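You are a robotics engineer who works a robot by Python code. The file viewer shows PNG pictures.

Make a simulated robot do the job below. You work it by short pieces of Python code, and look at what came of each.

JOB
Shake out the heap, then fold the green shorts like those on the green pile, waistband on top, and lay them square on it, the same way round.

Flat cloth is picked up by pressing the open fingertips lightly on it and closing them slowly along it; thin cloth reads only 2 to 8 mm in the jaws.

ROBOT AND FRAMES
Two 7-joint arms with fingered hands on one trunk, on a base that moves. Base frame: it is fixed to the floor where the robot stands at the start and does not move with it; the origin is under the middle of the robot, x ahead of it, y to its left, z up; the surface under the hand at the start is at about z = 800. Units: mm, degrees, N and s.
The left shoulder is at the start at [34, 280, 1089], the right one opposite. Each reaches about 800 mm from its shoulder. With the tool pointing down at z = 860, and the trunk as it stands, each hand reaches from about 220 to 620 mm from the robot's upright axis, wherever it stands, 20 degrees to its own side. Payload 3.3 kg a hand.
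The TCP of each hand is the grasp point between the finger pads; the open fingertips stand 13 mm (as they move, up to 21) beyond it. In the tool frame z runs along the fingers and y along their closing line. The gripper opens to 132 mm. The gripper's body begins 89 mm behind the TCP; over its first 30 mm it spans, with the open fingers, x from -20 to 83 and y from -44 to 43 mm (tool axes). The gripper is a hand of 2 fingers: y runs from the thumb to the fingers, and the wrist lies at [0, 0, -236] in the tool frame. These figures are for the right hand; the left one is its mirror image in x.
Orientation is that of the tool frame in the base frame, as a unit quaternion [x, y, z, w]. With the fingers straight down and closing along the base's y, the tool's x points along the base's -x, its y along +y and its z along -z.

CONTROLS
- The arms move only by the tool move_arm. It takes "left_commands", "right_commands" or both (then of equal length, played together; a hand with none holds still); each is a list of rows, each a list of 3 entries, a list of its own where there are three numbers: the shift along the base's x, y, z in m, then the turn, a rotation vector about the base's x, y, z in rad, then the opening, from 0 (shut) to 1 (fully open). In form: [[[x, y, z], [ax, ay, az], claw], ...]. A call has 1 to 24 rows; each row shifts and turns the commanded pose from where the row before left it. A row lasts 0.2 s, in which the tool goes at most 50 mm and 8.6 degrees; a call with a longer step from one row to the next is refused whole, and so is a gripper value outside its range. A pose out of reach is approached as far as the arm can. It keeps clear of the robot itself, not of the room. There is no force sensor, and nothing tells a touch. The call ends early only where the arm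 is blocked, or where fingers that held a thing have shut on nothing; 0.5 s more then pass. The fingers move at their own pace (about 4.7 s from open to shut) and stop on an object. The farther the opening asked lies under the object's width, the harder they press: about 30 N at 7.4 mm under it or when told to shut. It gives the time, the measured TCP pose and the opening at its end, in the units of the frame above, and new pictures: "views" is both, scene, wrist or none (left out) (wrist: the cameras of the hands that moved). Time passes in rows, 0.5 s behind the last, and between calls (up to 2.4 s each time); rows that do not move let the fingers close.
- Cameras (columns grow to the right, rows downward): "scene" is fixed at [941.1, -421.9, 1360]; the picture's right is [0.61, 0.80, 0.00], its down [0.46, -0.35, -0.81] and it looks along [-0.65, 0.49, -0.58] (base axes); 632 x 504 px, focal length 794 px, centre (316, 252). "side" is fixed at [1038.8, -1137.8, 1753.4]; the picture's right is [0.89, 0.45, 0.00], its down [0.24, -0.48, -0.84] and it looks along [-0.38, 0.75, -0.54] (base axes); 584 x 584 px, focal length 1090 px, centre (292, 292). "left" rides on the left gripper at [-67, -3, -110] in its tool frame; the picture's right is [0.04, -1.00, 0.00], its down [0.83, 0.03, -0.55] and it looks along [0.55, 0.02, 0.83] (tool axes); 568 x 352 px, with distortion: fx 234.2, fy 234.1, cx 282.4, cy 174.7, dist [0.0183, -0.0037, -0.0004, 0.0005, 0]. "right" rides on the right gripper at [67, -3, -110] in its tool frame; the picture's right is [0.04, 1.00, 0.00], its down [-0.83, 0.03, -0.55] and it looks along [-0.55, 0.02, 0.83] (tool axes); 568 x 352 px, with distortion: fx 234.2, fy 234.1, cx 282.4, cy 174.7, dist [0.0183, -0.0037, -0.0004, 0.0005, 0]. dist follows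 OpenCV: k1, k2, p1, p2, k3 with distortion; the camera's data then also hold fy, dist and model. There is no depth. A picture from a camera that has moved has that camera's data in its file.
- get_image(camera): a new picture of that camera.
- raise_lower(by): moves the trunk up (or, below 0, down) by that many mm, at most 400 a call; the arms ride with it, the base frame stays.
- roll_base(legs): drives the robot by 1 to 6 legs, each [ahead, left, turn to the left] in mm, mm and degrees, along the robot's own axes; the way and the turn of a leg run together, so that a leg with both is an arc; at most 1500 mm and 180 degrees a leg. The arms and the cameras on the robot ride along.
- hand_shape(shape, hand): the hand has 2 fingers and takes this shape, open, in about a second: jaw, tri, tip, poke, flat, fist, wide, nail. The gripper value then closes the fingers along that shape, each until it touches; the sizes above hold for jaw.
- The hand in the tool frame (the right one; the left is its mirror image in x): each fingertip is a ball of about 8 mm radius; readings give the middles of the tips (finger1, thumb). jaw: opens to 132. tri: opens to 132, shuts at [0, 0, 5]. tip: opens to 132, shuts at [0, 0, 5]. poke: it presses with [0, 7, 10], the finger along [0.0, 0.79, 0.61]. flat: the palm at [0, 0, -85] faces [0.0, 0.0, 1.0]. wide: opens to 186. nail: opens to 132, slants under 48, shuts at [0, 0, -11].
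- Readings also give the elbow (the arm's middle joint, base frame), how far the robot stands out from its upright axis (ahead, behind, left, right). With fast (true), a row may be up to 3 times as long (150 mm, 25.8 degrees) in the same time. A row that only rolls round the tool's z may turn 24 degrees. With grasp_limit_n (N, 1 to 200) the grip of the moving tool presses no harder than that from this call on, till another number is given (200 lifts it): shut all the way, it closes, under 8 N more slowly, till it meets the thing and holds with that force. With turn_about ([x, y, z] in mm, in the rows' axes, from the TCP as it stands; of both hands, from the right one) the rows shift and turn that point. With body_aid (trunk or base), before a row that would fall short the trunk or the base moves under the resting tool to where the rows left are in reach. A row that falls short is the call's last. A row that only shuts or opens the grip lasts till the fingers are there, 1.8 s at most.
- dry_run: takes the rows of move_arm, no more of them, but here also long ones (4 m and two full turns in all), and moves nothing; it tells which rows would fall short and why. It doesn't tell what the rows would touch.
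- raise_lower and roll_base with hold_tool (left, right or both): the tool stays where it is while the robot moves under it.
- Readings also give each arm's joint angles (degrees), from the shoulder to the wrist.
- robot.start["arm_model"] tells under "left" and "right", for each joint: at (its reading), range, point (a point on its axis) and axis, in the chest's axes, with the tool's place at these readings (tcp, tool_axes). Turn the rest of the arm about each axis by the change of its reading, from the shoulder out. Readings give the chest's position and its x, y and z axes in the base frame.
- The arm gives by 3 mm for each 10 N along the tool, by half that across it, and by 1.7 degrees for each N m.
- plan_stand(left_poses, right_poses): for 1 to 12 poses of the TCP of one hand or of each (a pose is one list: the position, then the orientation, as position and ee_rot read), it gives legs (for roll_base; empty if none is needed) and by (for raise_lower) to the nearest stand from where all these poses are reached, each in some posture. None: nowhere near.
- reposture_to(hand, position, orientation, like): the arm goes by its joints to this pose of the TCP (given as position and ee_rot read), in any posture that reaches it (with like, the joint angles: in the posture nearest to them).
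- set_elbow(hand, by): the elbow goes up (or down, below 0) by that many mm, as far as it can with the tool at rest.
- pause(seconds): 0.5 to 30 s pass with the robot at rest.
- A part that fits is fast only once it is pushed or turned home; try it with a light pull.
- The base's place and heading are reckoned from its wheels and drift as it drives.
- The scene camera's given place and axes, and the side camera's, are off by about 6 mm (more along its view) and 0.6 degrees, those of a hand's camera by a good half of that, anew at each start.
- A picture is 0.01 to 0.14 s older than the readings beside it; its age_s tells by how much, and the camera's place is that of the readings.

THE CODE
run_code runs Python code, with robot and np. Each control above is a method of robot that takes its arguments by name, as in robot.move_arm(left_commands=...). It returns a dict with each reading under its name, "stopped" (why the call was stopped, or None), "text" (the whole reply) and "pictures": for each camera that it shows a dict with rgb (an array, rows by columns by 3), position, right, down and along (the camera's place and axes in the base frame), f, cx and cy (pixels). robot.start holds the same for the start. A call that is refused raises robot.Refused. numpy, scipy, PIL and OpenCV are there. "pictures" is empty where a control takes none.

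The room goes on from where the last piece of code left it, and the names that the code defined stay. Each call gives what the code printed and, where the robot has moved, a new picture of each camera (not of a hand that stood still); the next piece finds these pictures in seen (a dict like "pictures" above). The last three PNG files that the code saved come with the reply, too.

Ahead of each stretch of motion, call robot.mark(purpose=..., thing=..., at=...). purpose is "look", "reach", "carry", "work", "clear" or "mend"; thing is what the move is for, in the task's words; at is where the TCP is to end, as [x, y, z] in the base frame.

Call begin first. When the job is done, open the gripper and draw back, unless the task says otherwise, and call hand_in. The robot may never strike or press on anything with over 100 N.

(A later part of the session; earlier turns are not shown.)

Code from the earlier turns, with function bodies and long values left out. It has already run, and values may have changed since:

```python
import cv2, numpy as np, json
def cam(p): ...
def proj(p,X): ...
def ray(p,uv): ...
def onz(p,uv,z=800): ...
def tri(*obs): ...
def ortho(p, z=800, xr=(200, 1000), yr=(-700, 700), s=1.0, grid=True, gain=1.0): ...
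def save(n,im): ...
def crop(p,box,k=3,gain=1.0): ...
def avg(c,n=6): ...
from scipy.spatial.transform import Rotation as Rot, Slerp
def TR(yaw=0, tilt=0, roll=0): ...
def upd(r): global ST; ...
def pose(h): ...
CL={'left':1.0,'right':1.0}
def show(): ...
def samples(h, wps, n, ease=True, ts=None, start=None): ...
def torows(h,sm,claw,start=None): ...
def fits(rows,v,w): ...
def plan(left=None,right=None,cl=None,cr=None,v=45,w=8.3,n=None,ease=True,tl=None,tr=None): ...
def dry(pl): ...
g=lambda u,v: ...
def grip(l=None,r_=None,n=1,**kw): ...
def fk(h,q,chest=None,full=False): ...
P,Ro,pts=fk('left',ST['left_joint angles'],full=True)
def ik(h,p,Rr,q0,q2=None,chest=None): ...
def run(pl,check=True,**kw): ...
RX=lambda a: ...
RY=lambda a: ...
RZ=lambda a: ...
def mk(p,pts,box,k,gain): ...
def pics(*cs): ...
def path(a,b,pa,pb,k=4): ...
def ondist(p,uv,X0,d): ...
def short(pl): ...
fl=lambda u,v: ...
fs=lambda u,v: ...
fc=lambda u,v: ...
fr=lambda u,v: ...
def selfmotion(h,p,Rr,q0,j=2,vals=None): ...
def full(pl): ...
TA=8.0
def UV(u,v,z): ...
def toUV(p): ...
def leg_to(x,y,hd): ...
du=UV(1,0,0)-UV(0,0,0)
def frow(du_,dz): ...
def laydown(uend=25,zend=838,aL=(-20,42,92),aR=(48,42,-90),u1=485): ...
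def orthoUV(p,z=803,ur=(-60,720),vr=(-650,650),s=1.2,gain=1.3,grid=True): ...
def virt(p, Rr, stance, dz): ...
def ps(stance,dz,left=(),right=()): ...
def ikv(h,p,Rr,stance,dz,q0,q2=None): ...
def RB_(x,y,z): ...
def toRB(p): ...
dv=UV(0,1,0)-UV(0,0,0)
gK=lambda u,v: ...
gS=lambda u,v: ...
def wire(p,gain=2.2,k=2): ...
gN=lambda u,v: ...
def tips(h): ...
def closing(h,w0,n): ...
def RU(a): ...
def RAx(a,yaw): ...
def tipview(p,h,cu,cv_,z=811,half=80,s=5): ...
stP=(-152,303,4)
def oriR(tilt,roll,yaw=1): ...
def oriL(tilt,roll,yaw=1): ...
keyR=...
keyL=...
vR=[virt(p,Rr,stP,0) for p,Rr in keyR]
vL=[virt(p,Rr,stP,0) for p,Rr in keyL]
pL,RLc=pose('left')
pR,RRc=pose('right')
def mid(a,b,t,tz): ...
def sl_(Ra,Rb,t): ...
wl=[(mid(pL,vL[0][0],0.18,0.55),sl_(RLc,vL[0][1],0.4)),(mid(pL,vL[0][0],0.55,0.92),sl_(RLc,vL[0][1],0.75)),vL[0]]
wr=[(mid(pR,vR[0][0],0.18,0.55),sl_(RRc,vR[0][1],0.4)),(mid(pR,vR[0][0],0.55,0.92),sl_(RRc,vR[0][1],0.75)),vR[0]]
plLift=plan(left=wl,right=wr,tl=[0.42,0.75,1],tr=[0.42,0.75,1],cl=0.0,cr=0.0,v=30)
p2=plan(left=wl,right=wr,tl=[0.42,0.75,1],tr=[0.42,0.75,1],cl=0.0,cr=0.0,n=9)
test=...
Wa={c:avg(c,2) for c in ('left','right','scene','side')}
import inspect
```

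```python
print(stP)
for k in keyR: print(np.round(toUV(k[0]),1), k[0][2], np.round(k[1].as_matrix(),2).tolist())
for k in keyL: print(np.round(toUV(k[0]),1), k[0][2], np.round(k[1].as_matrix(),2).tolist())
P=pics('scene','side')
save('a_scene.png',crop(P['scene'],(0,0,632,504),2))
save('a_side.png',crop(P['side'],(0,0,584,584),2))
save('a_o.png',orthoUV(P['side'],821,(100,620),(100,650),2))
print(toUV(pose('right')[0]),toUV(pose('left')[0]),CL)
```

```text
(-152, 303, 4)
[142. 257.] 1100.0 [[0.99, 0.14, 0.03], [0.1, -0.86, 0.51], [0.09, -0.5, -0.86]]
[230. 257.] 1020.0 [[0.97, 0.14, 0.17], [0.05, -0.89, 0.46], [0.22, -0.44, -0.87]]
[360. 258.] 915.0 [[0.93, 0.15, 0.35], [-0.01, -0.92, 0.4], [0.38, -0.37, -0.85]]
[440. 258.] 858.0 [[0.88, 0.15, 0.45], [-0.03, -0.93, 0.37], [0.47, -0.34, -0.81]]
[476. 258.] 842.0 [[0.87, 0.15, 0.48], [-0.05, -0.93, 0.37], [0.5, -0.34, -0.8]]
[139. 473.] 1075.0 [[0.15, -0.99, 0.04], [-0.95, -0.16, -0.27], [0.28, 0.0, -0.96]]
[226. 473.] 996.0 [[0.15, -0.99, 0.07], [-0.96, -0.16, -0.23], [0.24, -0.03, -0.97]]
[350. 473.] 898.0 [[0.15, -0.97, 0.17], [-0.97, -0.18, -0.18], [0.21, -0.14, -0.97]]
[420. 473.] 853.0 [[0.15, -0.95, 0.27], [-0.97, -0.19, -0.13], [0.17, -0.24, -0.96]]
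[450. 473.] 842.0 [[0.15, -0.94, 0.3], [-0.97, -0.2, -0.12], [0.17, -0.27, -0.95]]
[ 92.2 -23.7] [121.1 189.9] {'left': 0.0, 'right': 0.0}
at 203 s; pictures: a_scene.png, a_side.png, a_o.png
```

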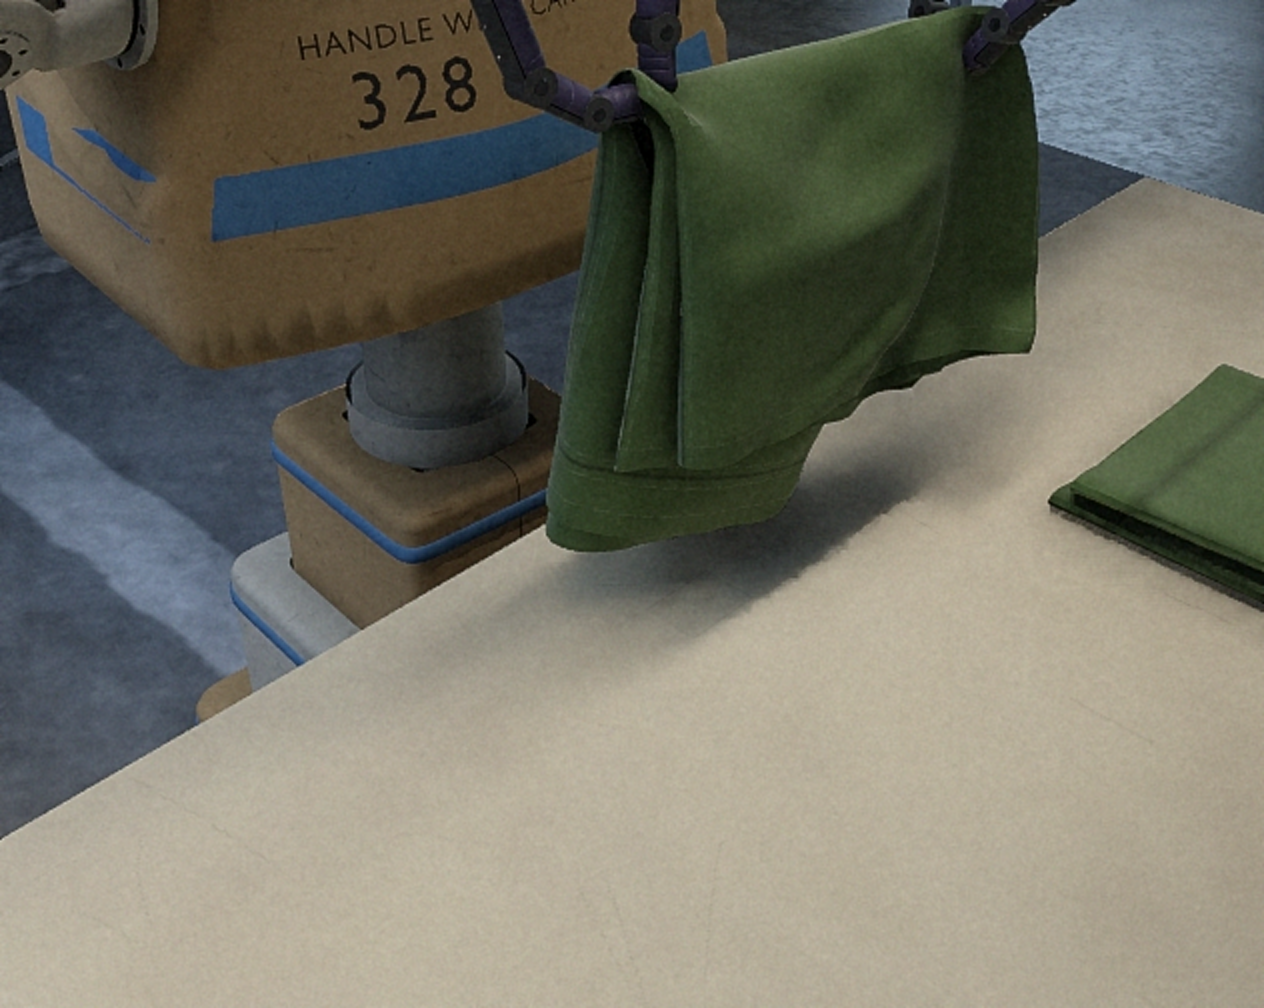

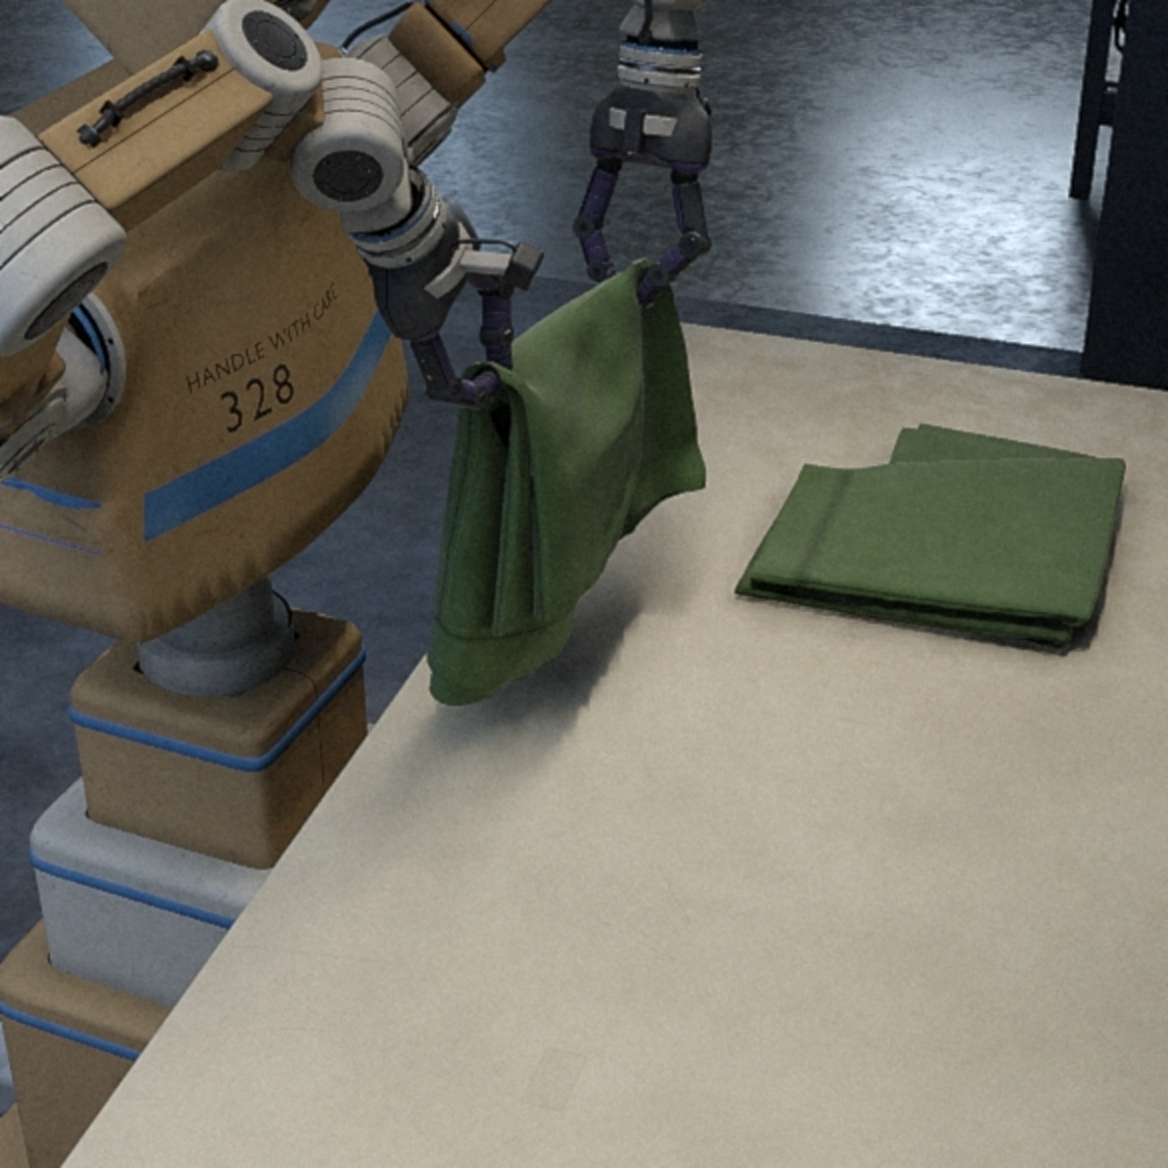

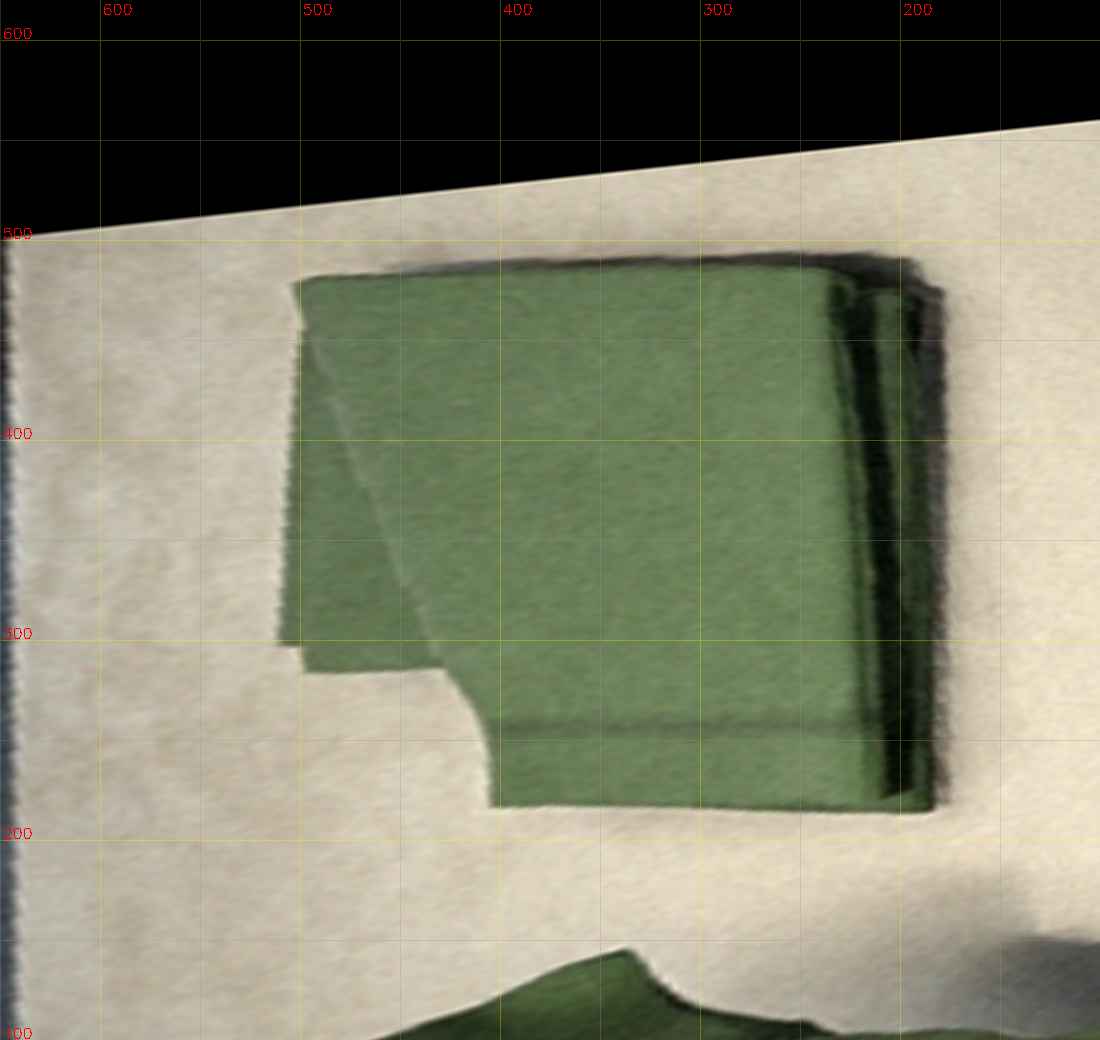

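```python
robot.mark(purpose='carry',thing='green shorts',at=[float(x) for x in keyR[0][0]])
b=UV(stP[0],stP[1],0); lg=leg_to(b[0],b[1],TA+stP[2]); print(lg)
r=upd(robot.roll_base(legs=[lg])); print(r['stopped']); show()
print(toUV(pose('right')[0]),toUV(pose('left')[0]))
P=pics('scene','side','left','right')
save('a_side.png',crop(P['side'],(0,0,584,584),2))
save('a_l.png',crop(P['left'],(0,0,568,352),2))
save('a_r.png',crop(P['right'],(0,0,568,352),2))
```

```text
[38.3, 238.4, 8.5]
None
left [ 370.5  487.5 1074.9] z [ 0.05 -0.27 -0.96] y [-0.99 -0.15 -0.  ] w 15.8 tips [[0.6, 8.5, 2.0], [0.8, -10.3, 1.5]] q [141.5, 34.6, -97.1, 116.9, -69.0, 46.6, 2.2] elb [211.0, 734.0, 1325.0]
right [ 403.2  273.5 1100.8] z [ 0.03  0.51 -0.86] y [ 0.14 -0.86 -0.5 ] w 12.0 tips [[0.2, 6.4, 1.0], [-0.6, -11.2, 3.1]] q [141.9, 35.3, -90.9, 126.2, -52.5, 33.3, -59.8] elb [384.0, -96.0, 1327.0]
clock 204.7 stopped None base [102.6, 280.9, 11.9] chest [116.5, 282.1, 1134.5]
[139.3 256.6] [136.7 473.1]
at 206 s; pictures: scene, right, left, side, a_side.png, a_l.png, a_r.png
```

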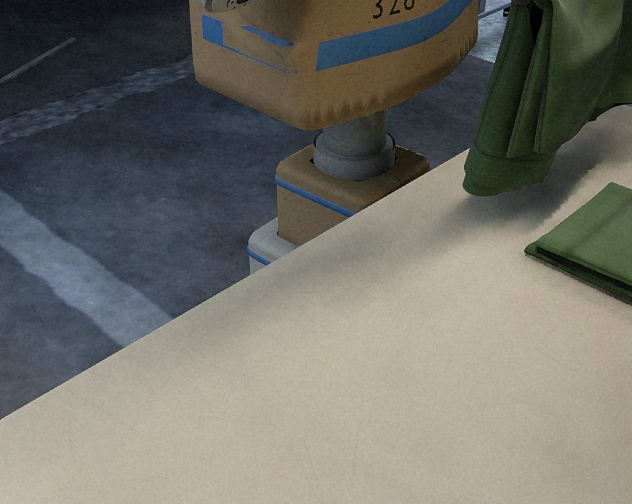

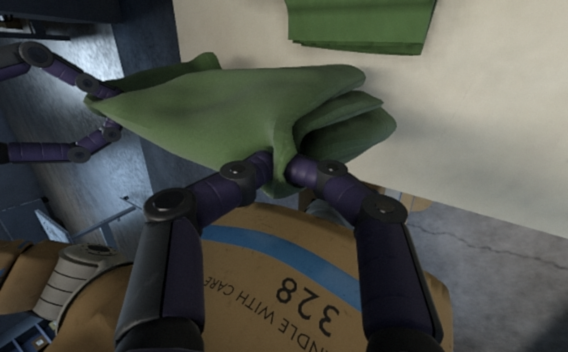

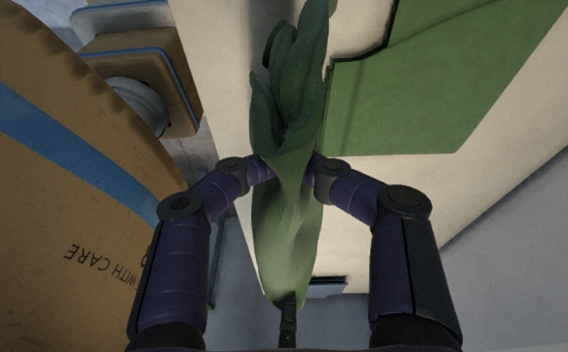

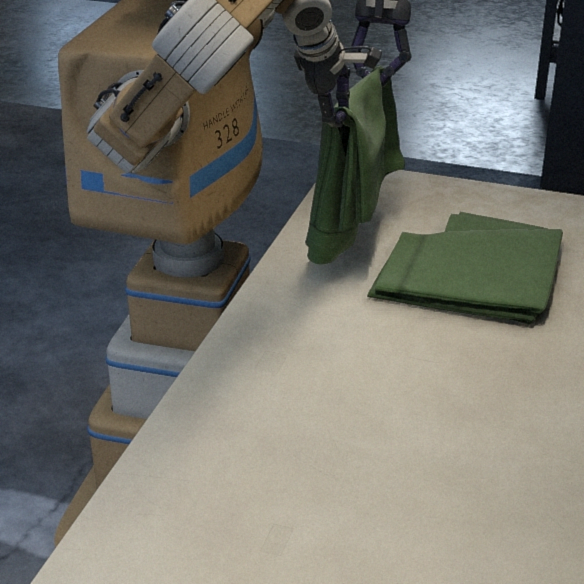

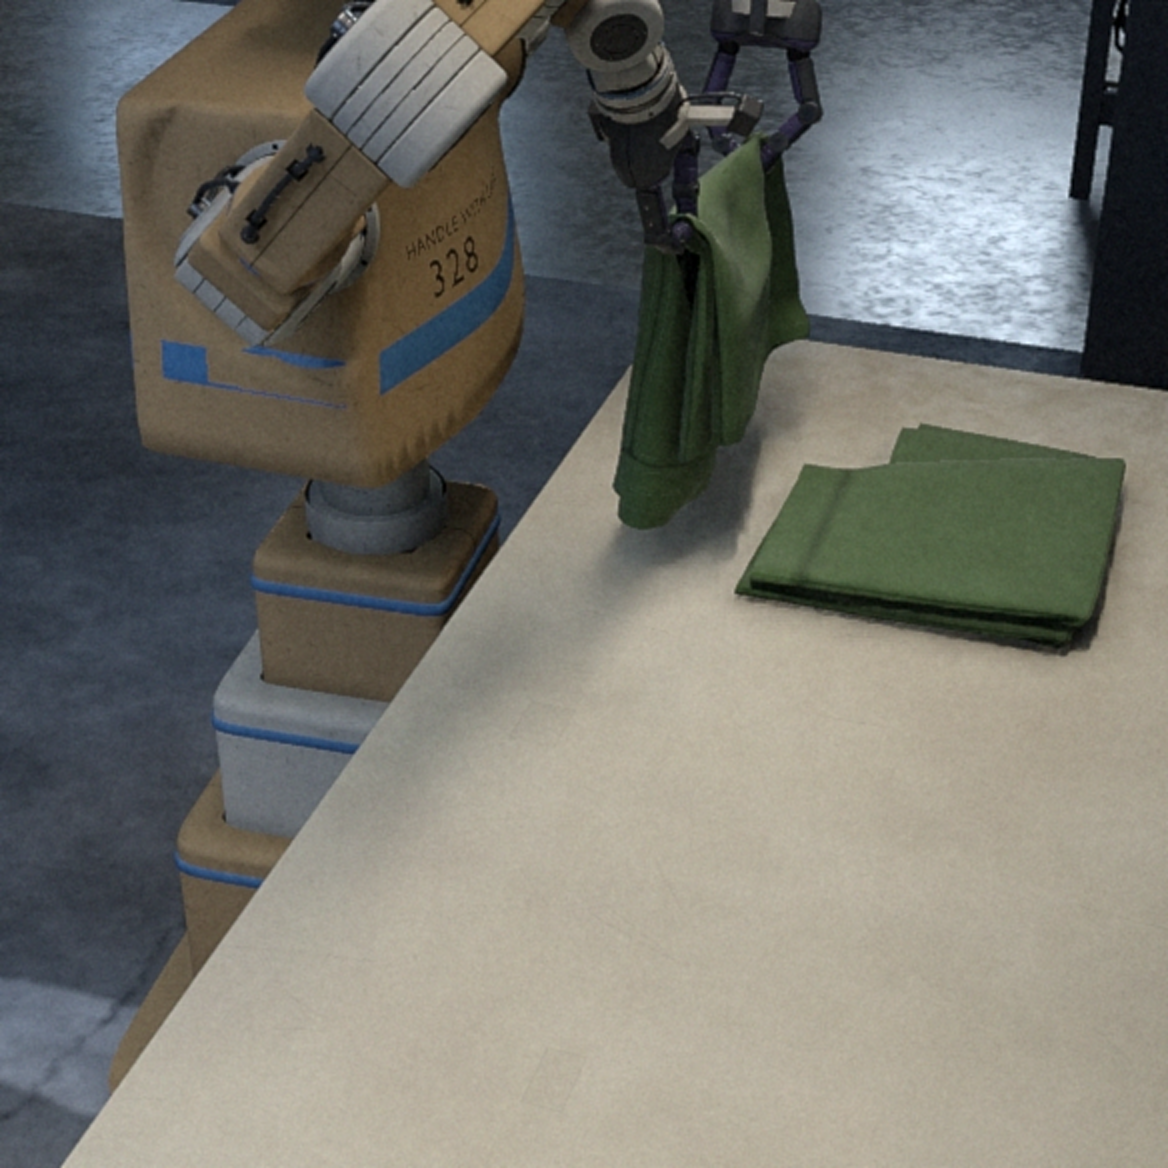

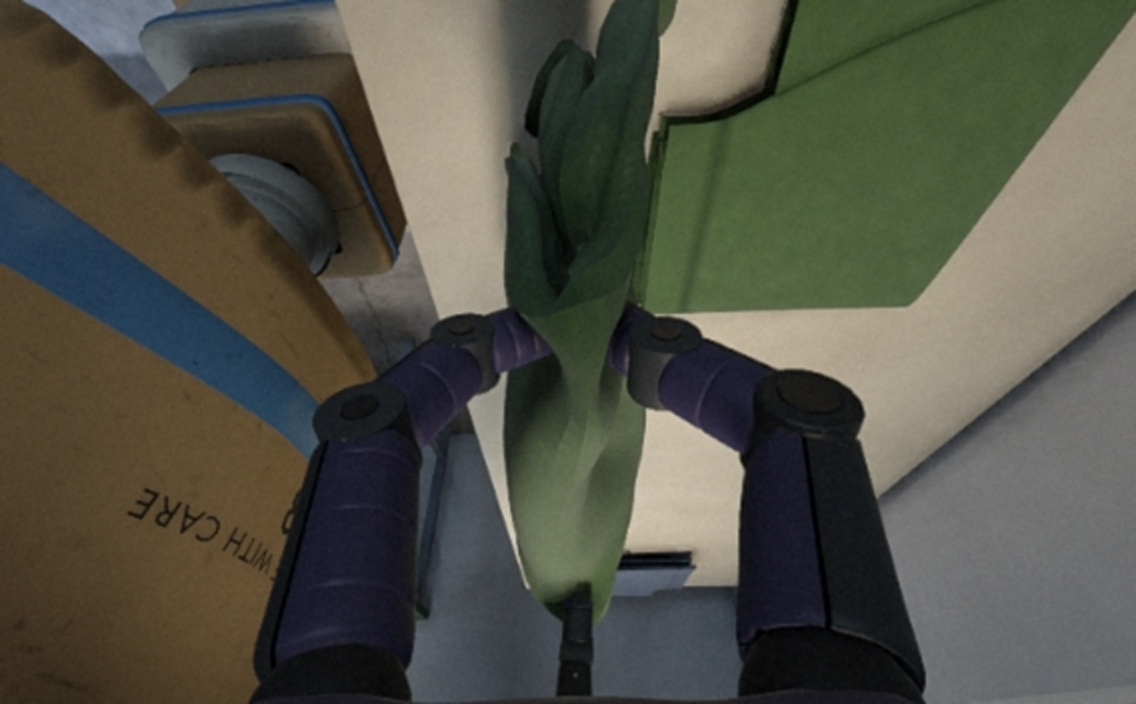

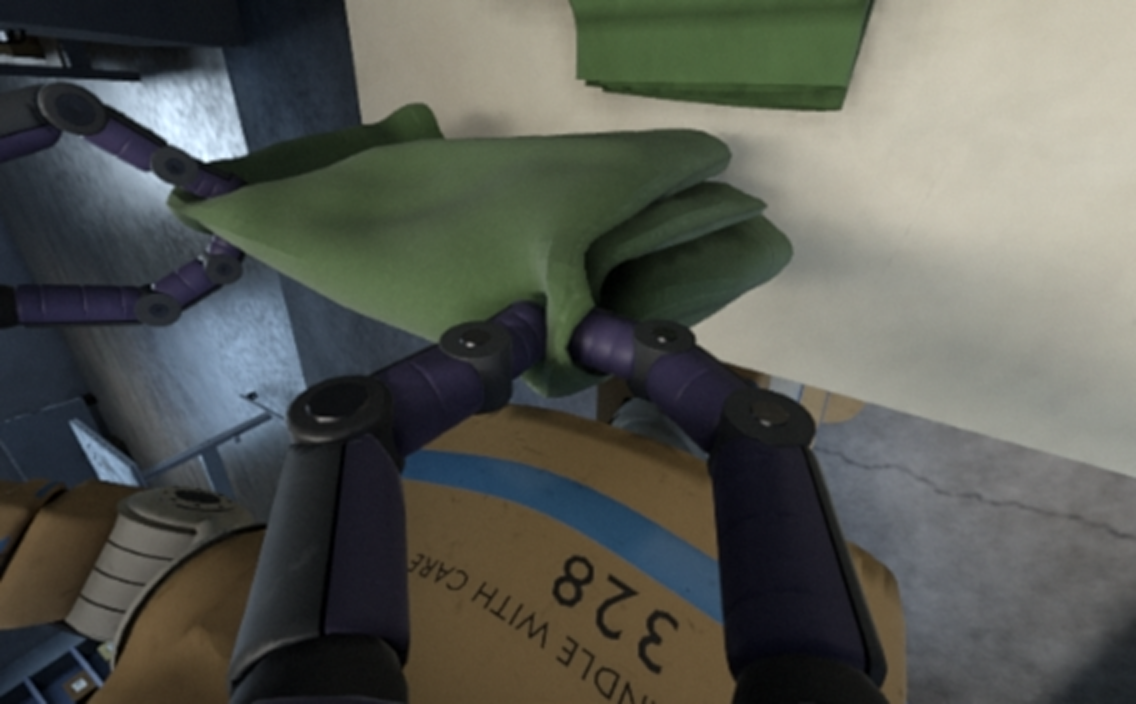

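```python
P=pics('scene','side','left','right')
save('o_l.png',orthoUV(P['left'],821,(100,560),(120,600),2))
save('o_r.png',orthoUV(P['right'],821,(100,560),(120,600),2))
for nm,px in [('wl',(667/2,124/2)),('farR',(912/2,305/2)),('wr',(645/2,312/2)),('notch',(775/2,95/2))]:
    print(nm,toUV(onz(P['left'],px,821)))
for nm,px in [('wl',(578/2,78/2)),('wr',(843/2,87/2))]:
    print(nm,toUV(onz(P['right'],px,821)))
```

```text
wl [212.8 411.9]
farR [489.3 220.2]
wr [217.9 220.5]
notch [284.2 429. ]
wl [210.8 407.8]
wr [211.4 218. ]
at 206 s; pictures: o_l.png, o_r.png
```

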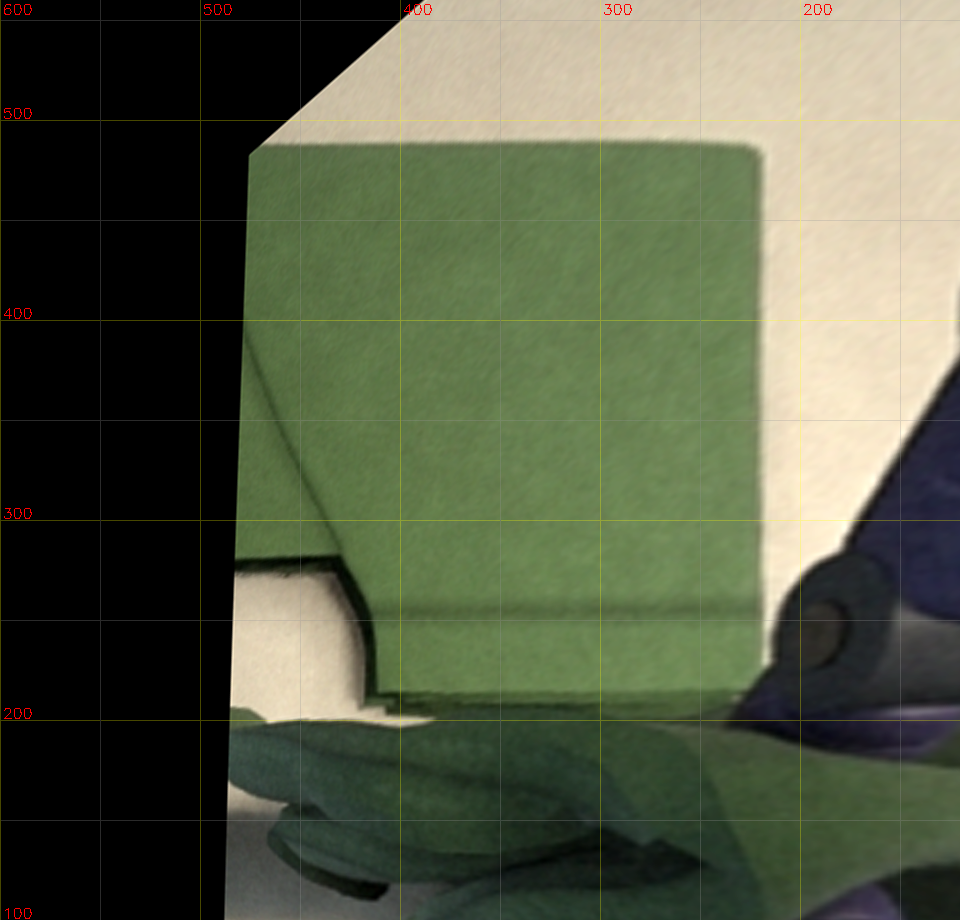

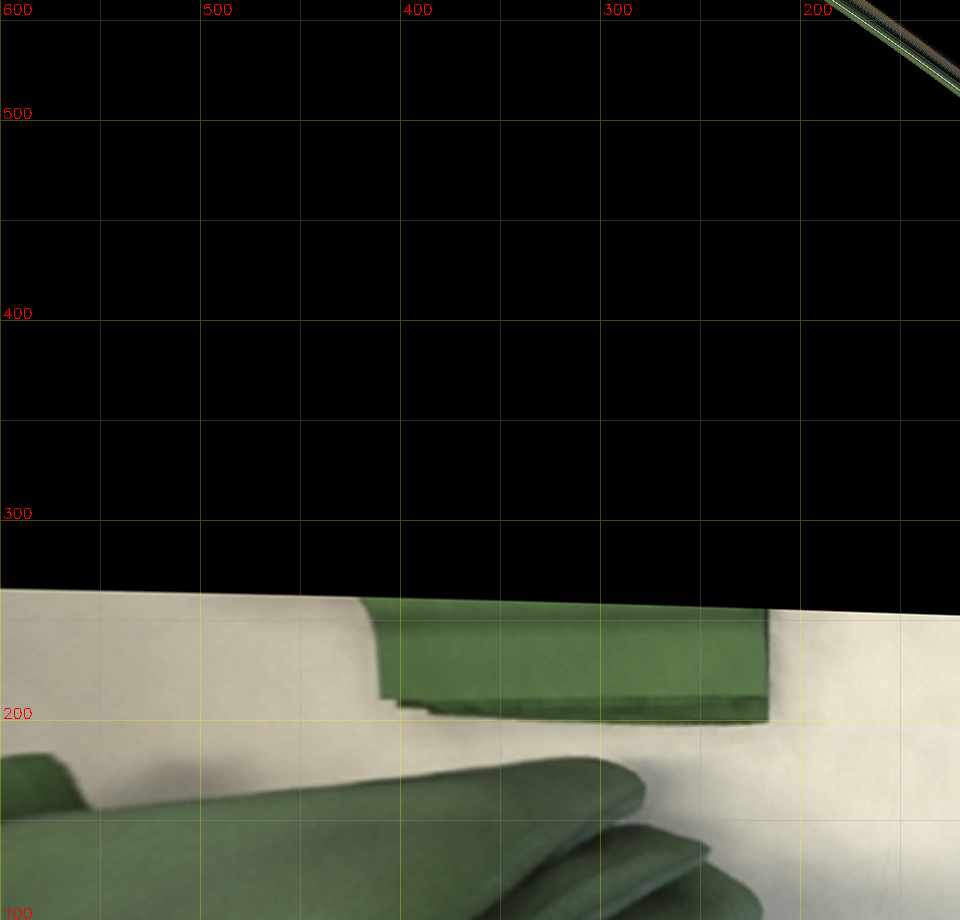

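```python
def shift(keys,du_,dv_):
    return [(p+du*du_+dv*dv_,R) for p,R in keys]
kR=shift(keyR,-4,-7); kL=shift(keyL,-4,-7)
kR[4]=(UV(460,251,850),keyR[4][1]); kL[4]=(UV(434,466,849),keyL[4][1])
kR[3]=(UV(425,251,868),keyR[3][1]); kL[3]=(UV(405,466,862),keyL[3][1])
d=np.cumsum([np.linalg.norm(kR[i+1][0]-kR[i][0]) for i in range(4)]); ts4=d/d[-1]; print(ts4)
pl=plan(left=kL[1:],right=kR[1:],tl=ts4,tr=ts4,cl=0.0,cr=0.0,v=27)
print(len(pl['left_commands']))
smL=samples('left',kL[1:],len(pl['left_commands']),True,ts4); smR=samples('right',kR[1:],len(pl['left_commands']),True,ts4)
print([round(float(np.linalg.norm(a[0]-b[0])),0) for a,b in zip(smL,smR)])
robot.mark(purpose='carry',thing='green shorts',at=[float(x) for x in kR[4][0]])
r=run(pl); show()
print(toUV(pose('right')[0]),toUV(pose('left')[0]))
P=pics('scene','side','left','right')
save('a_side.png',crop(P['side'],(292,120,584,380),4))
save('a_l.png',crop(P['left'],(0,0,568,352),2))
save('a_r.png',crop(P['right'],(0,0,568,352),2))
```

```text
[0.29086195 0.69956243 0.90374429 1.        ]
18
[218.0, 218.0, 218.0, 218.0, 217.0, 217.0, 217.0, 217.0, 217.0, 216.0, 216.0, 216.0, 216.0, 216.0, 216.0, 216.0, 216.0, 217.0]
left [666.  520.1 853.2] z [ 0.3  -0.12 -0.95] y [-0.94 -0.2  -0.27] w 15.5 tips [[-0.9, 8.0, 0.6], [-0.2, -12.6, 3.3]] q [103.5, -1.6, -127.9, 43.2, -49.2, 28.5, -33.1] elb [362.0, 589.0, 1173.0]
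right [721.4 311.8 851.7] z [ 0.48  0.37 -0.79] y [ 0.15 -0.93 -0.34] w 12.0 tips [[0.2, 6.4, 1.0], [-0.6, -11.2, 3.1]] q [102.9, 12.0, -121.0, 73.4, -35.3, -6.2, -105.7] elb [480.0, 35.0, 1172.0]
clock 209.5 stopped None base [102.5, 280.7, 11.9] chest [116.2, 280.7, 1134.8]
[459.7 250.3] [433.8 464.2]
at 210 s; pictures: scene, right, left, side, a_side.png, a_l.png, a_r.png
```

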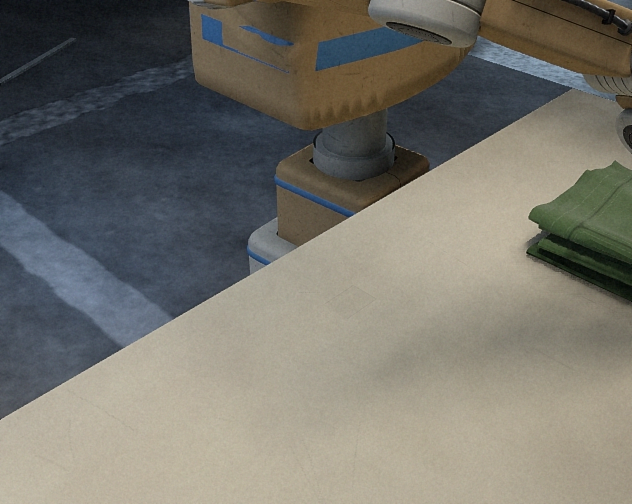

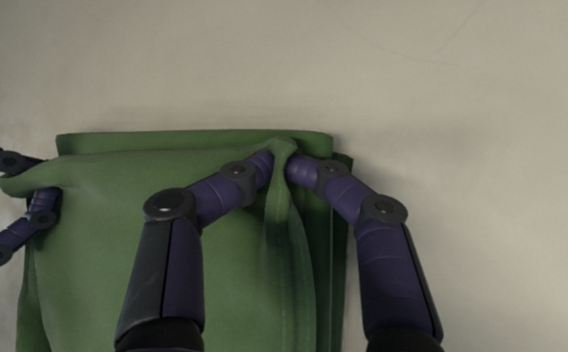

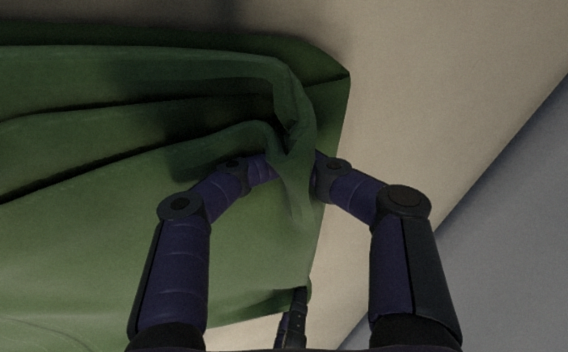

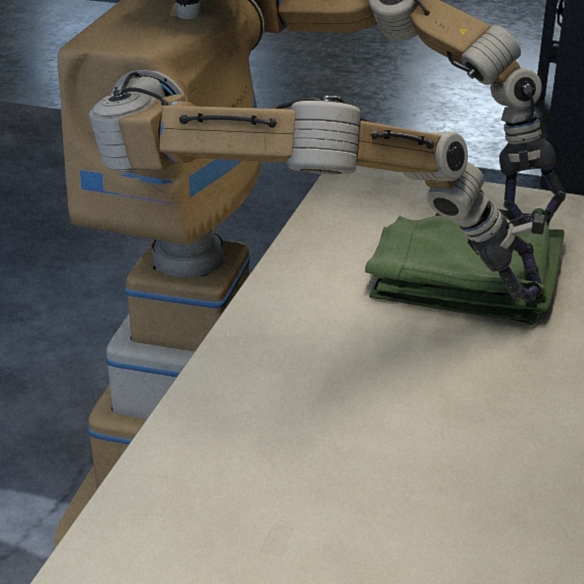

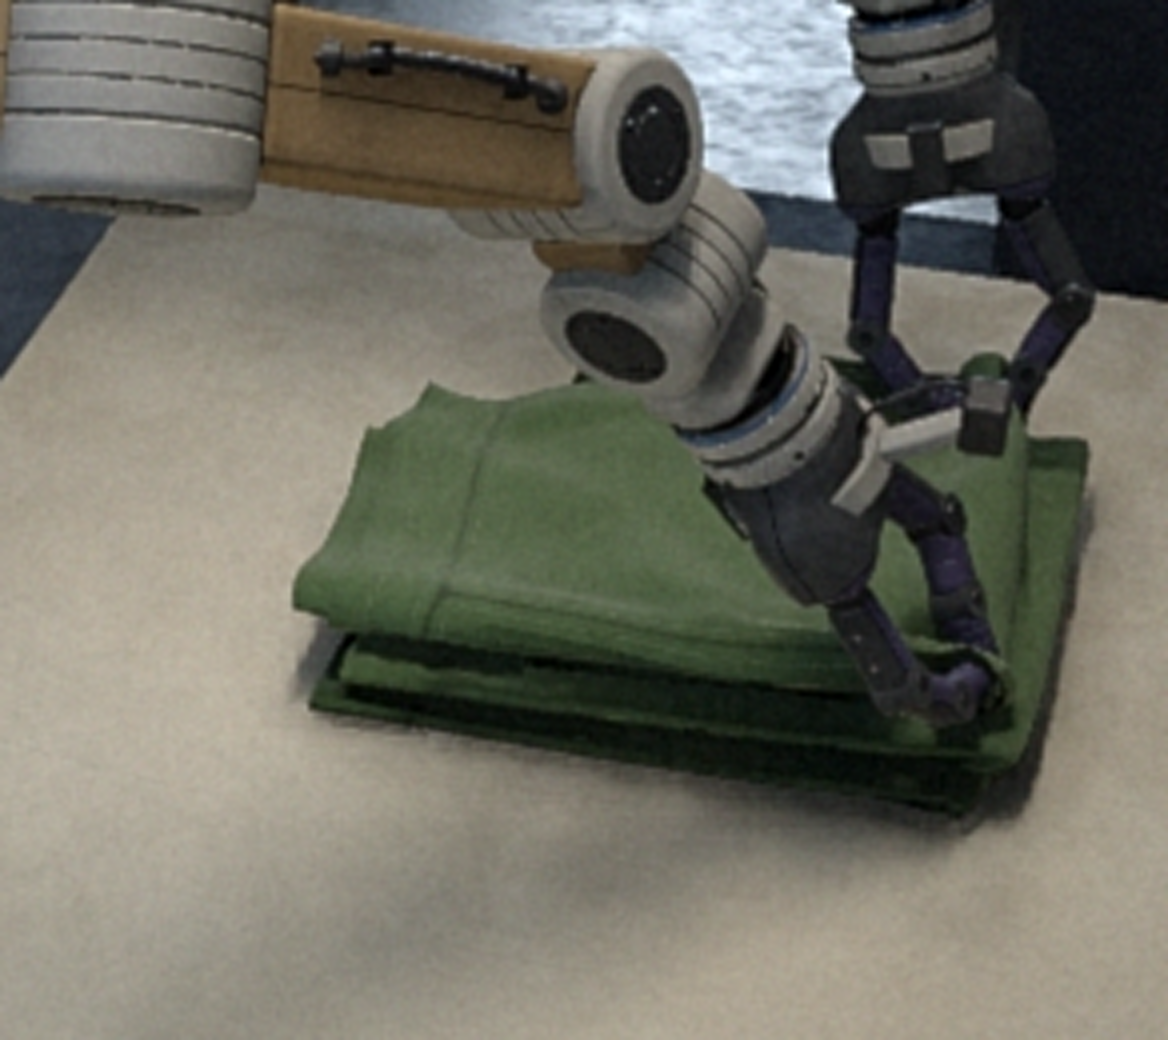

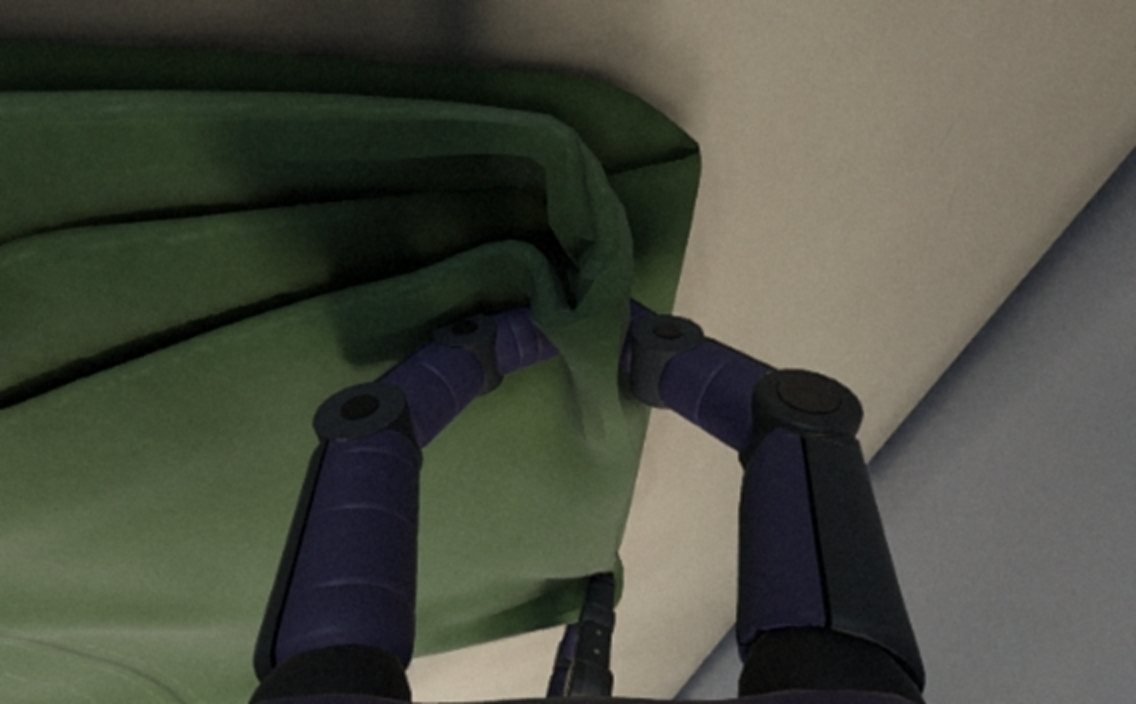

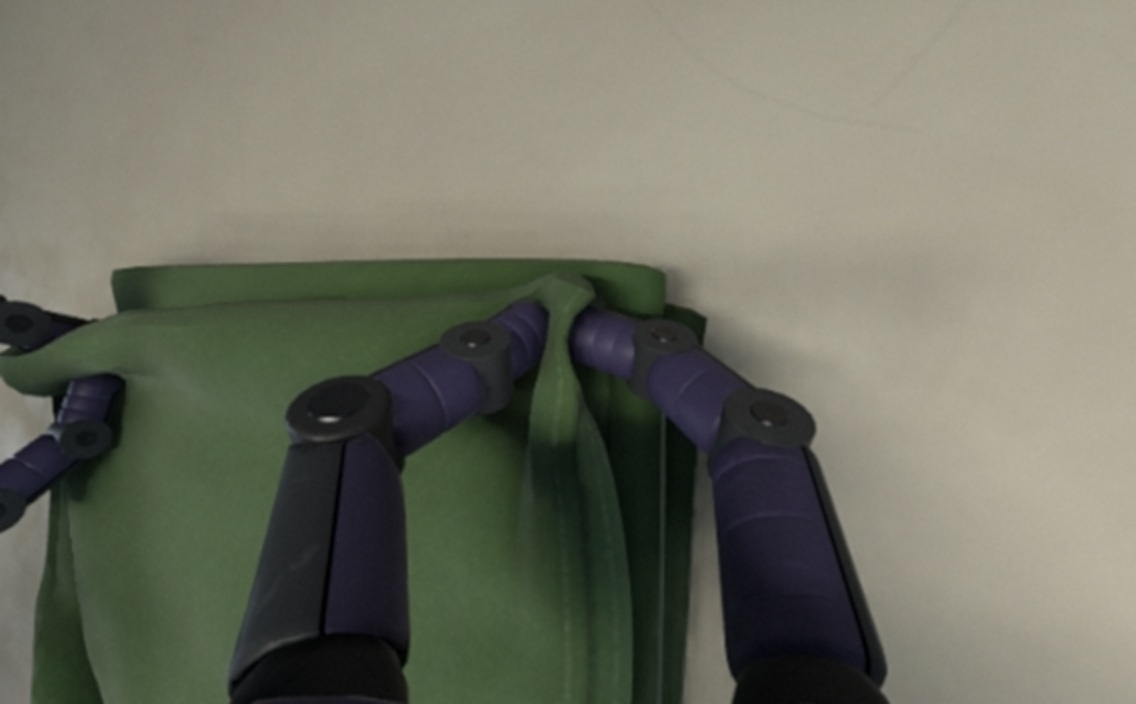

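```python
Ps=P
S=avg('side',4); Sc=avg('scene',4)
save('a_sc.png',crop(Sc,(480,130,632,320),6,1.3))
save('o_s.png',orthoUV(S,835,(120,560),(120,600),2))
save('o_r.png',orthoUV(P['right'],830,(250,560),(150,560),2.5,1.6))
# pile far corners by both hand cameras
print('far-left', tri((P['right'],(115/2,271/2)),(P['left'],(697/2,150/2))), )
X,_=tri((P['right'],(115/2,271/2)),(P['left'],(697/2,150/2))); print(toUV(X))
for z in (825,830,835): print(z,toUV(onz(P['right'],(664/2,272/2),z)),toUV(onz(P['right'],(115/2,271/2),z)),toUV(onz(P['left'],(697/2,150/2),z)))
print(tips('left'),tips('right'))
```

```text
far-left (array([706.2, 560.7, 823.8]), [2.6, 2.6])
[479.3 498.9]
825 [480.3 227.9] [476.7 493.7] [481.5 499.3]
830 [479.6 227.2] [476.1 484.2] [478.4 501.3]
835 [478.8 226.6] [475.5 474.6] [475.3 503.3]
[array([658.50516304, 519.30924271, 850.30653809]), array([678.81728794, 522.41086317, 853.45892331])] [array([723.02920363, 306.23878262, 848.79852506]), array([720.64837361, 323.36023129, 852.79823056])]
at 210 s; pictures: a_sc.png, o_s.png, o_r.png
```

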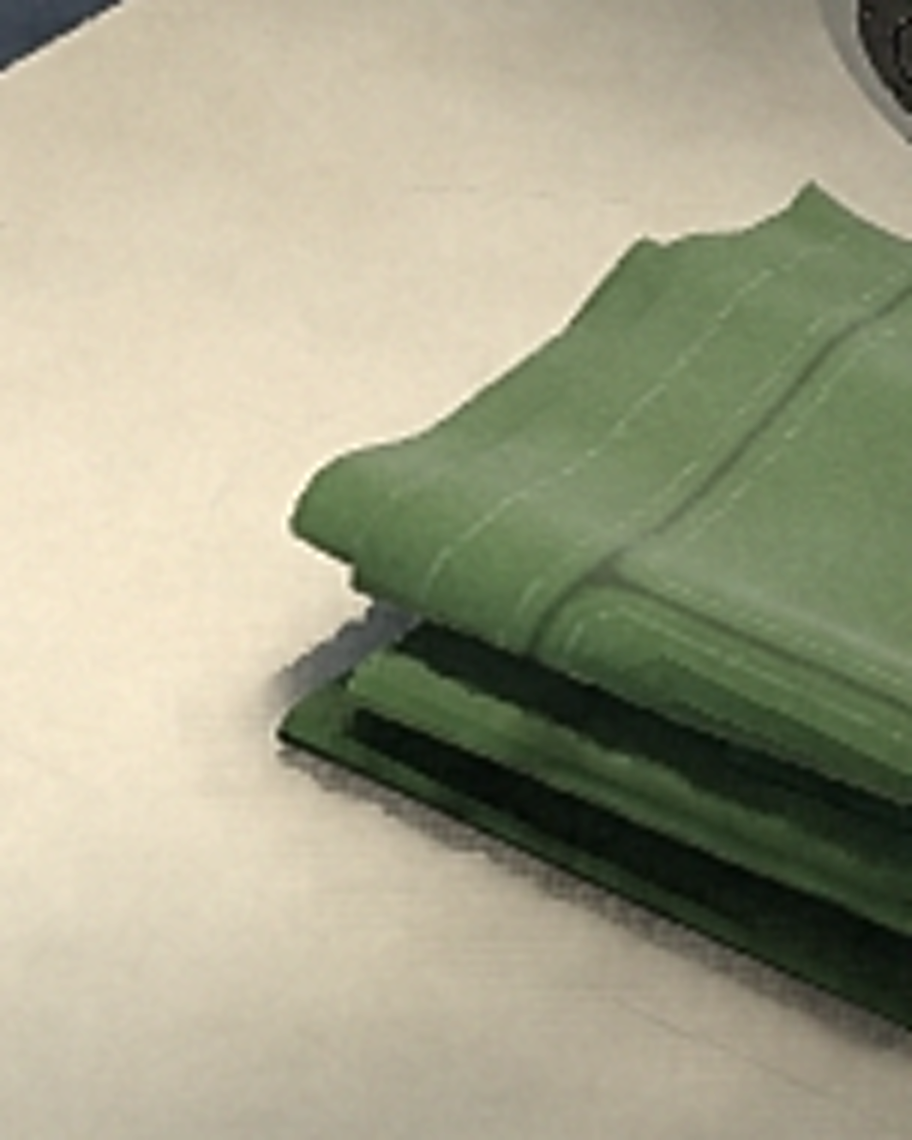

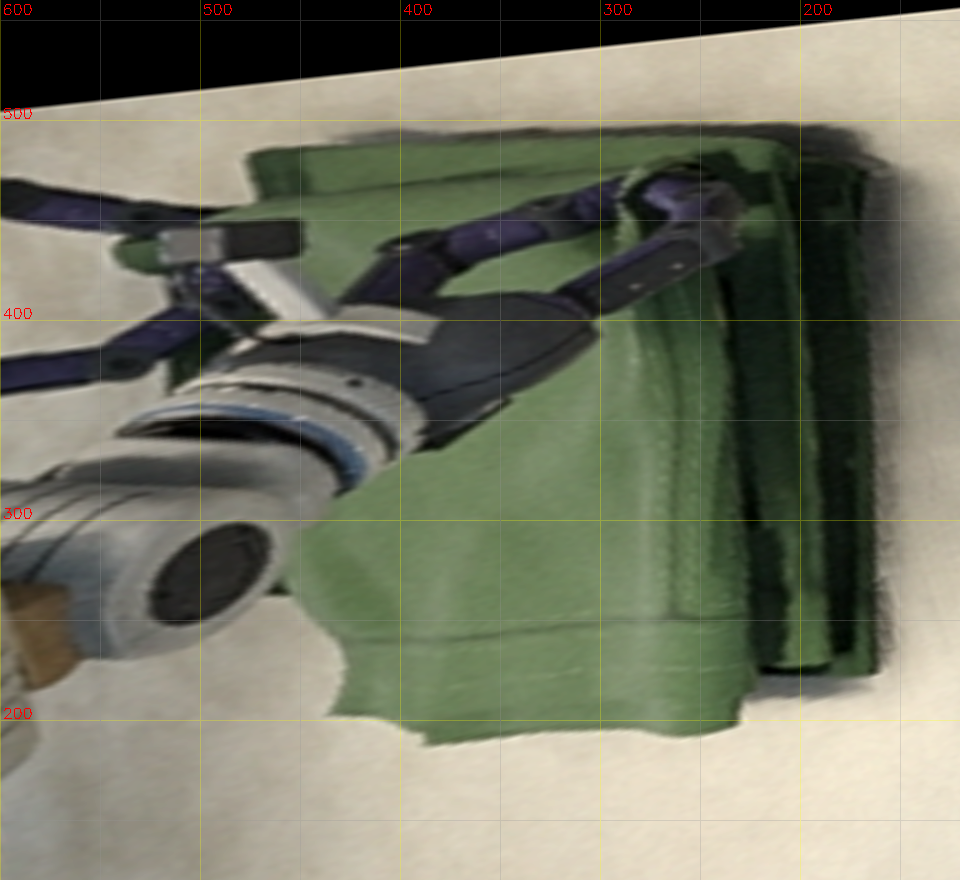

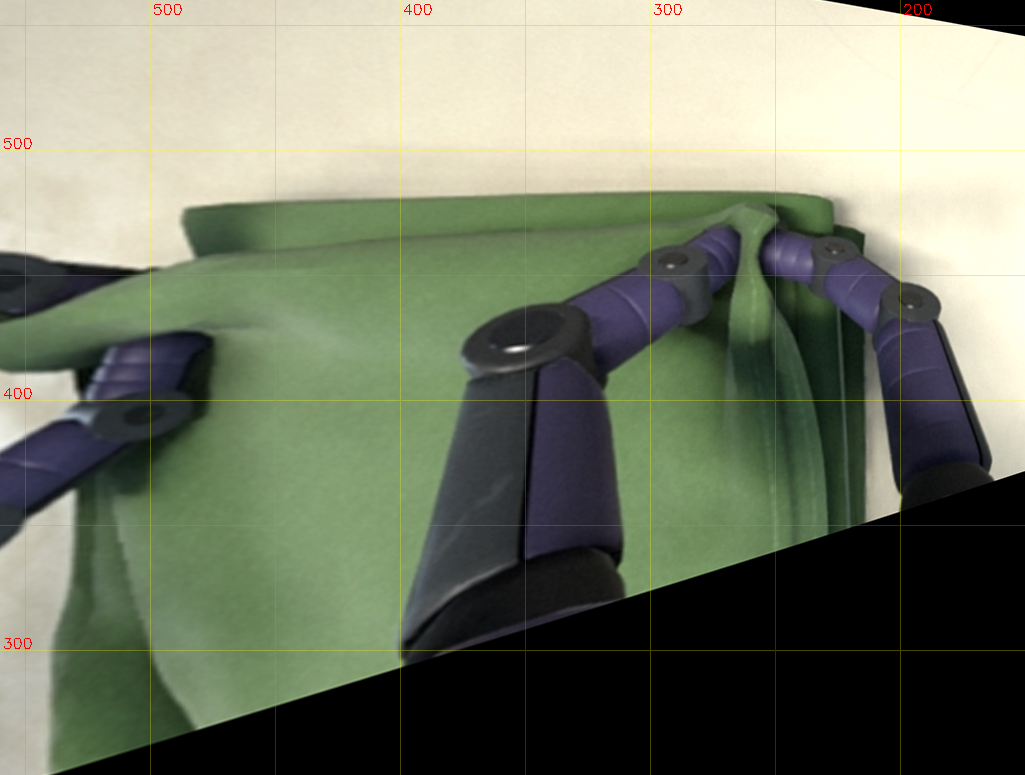

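```python
tR=UV(477,243,843); tL=UV(456,461,843)
robot.mark(purpose='carry',thing='green shorts',at=[float(x) for x in tR])
pl=plan(left=[(tL,None)],right=[(tR,None)],cl=0.0,cr=0.0,n=4)
r=run(pl); show()
print(toUV(pose('right')[0]),toUV(pose('left')[0]))
P=pics('scene','side','left','right')
S=avg('side',4)
save('o_s.png',orthoUV(S,835,(120,560),(120,600),2))
save('o_r.png',orthoUV(P['right'],830,(250,560),(150,560),2.5,1.6))
save('a_l.png',crop(P['left'],(0,0,568,352),2,1.4))
```

```text
left [687.  520.6 848. ] z [ 0.3  -0.12 -0.95] y [-0.94 -0.2  -0.27] w 16.5 tips [[0.1, 6.5, -0.5], [-0.1, -12.9, 2.7]] q [96.9, -11.6, -144.5, 21.1, -40.6, 46.4, -29.2] elb [366.0, 545.0, 1133.0]
right [737.9 308.5 847.4] z [ 0.48  0.38 -0.79] y [ 0.16 -0.92 -0.35] w 12.0 tips [[0.2, 4.2, 0.4], [-0.2, -12.0, 2.8]] q [100.9, 10.9, -121.9, 66.9, -33.1, -2.6, -108.8] elb [481.0, 40.0, 1162.0]
clock 210.9 stopped None base [102.5, 280.8, 11.9] chest [112.8, 280.4, 1134.9]
[475.6 244.7] [454.7 461.8]
at 211 s; pictures: scene, right, left, side, o_s.png, o_r.png, a_l.png
```

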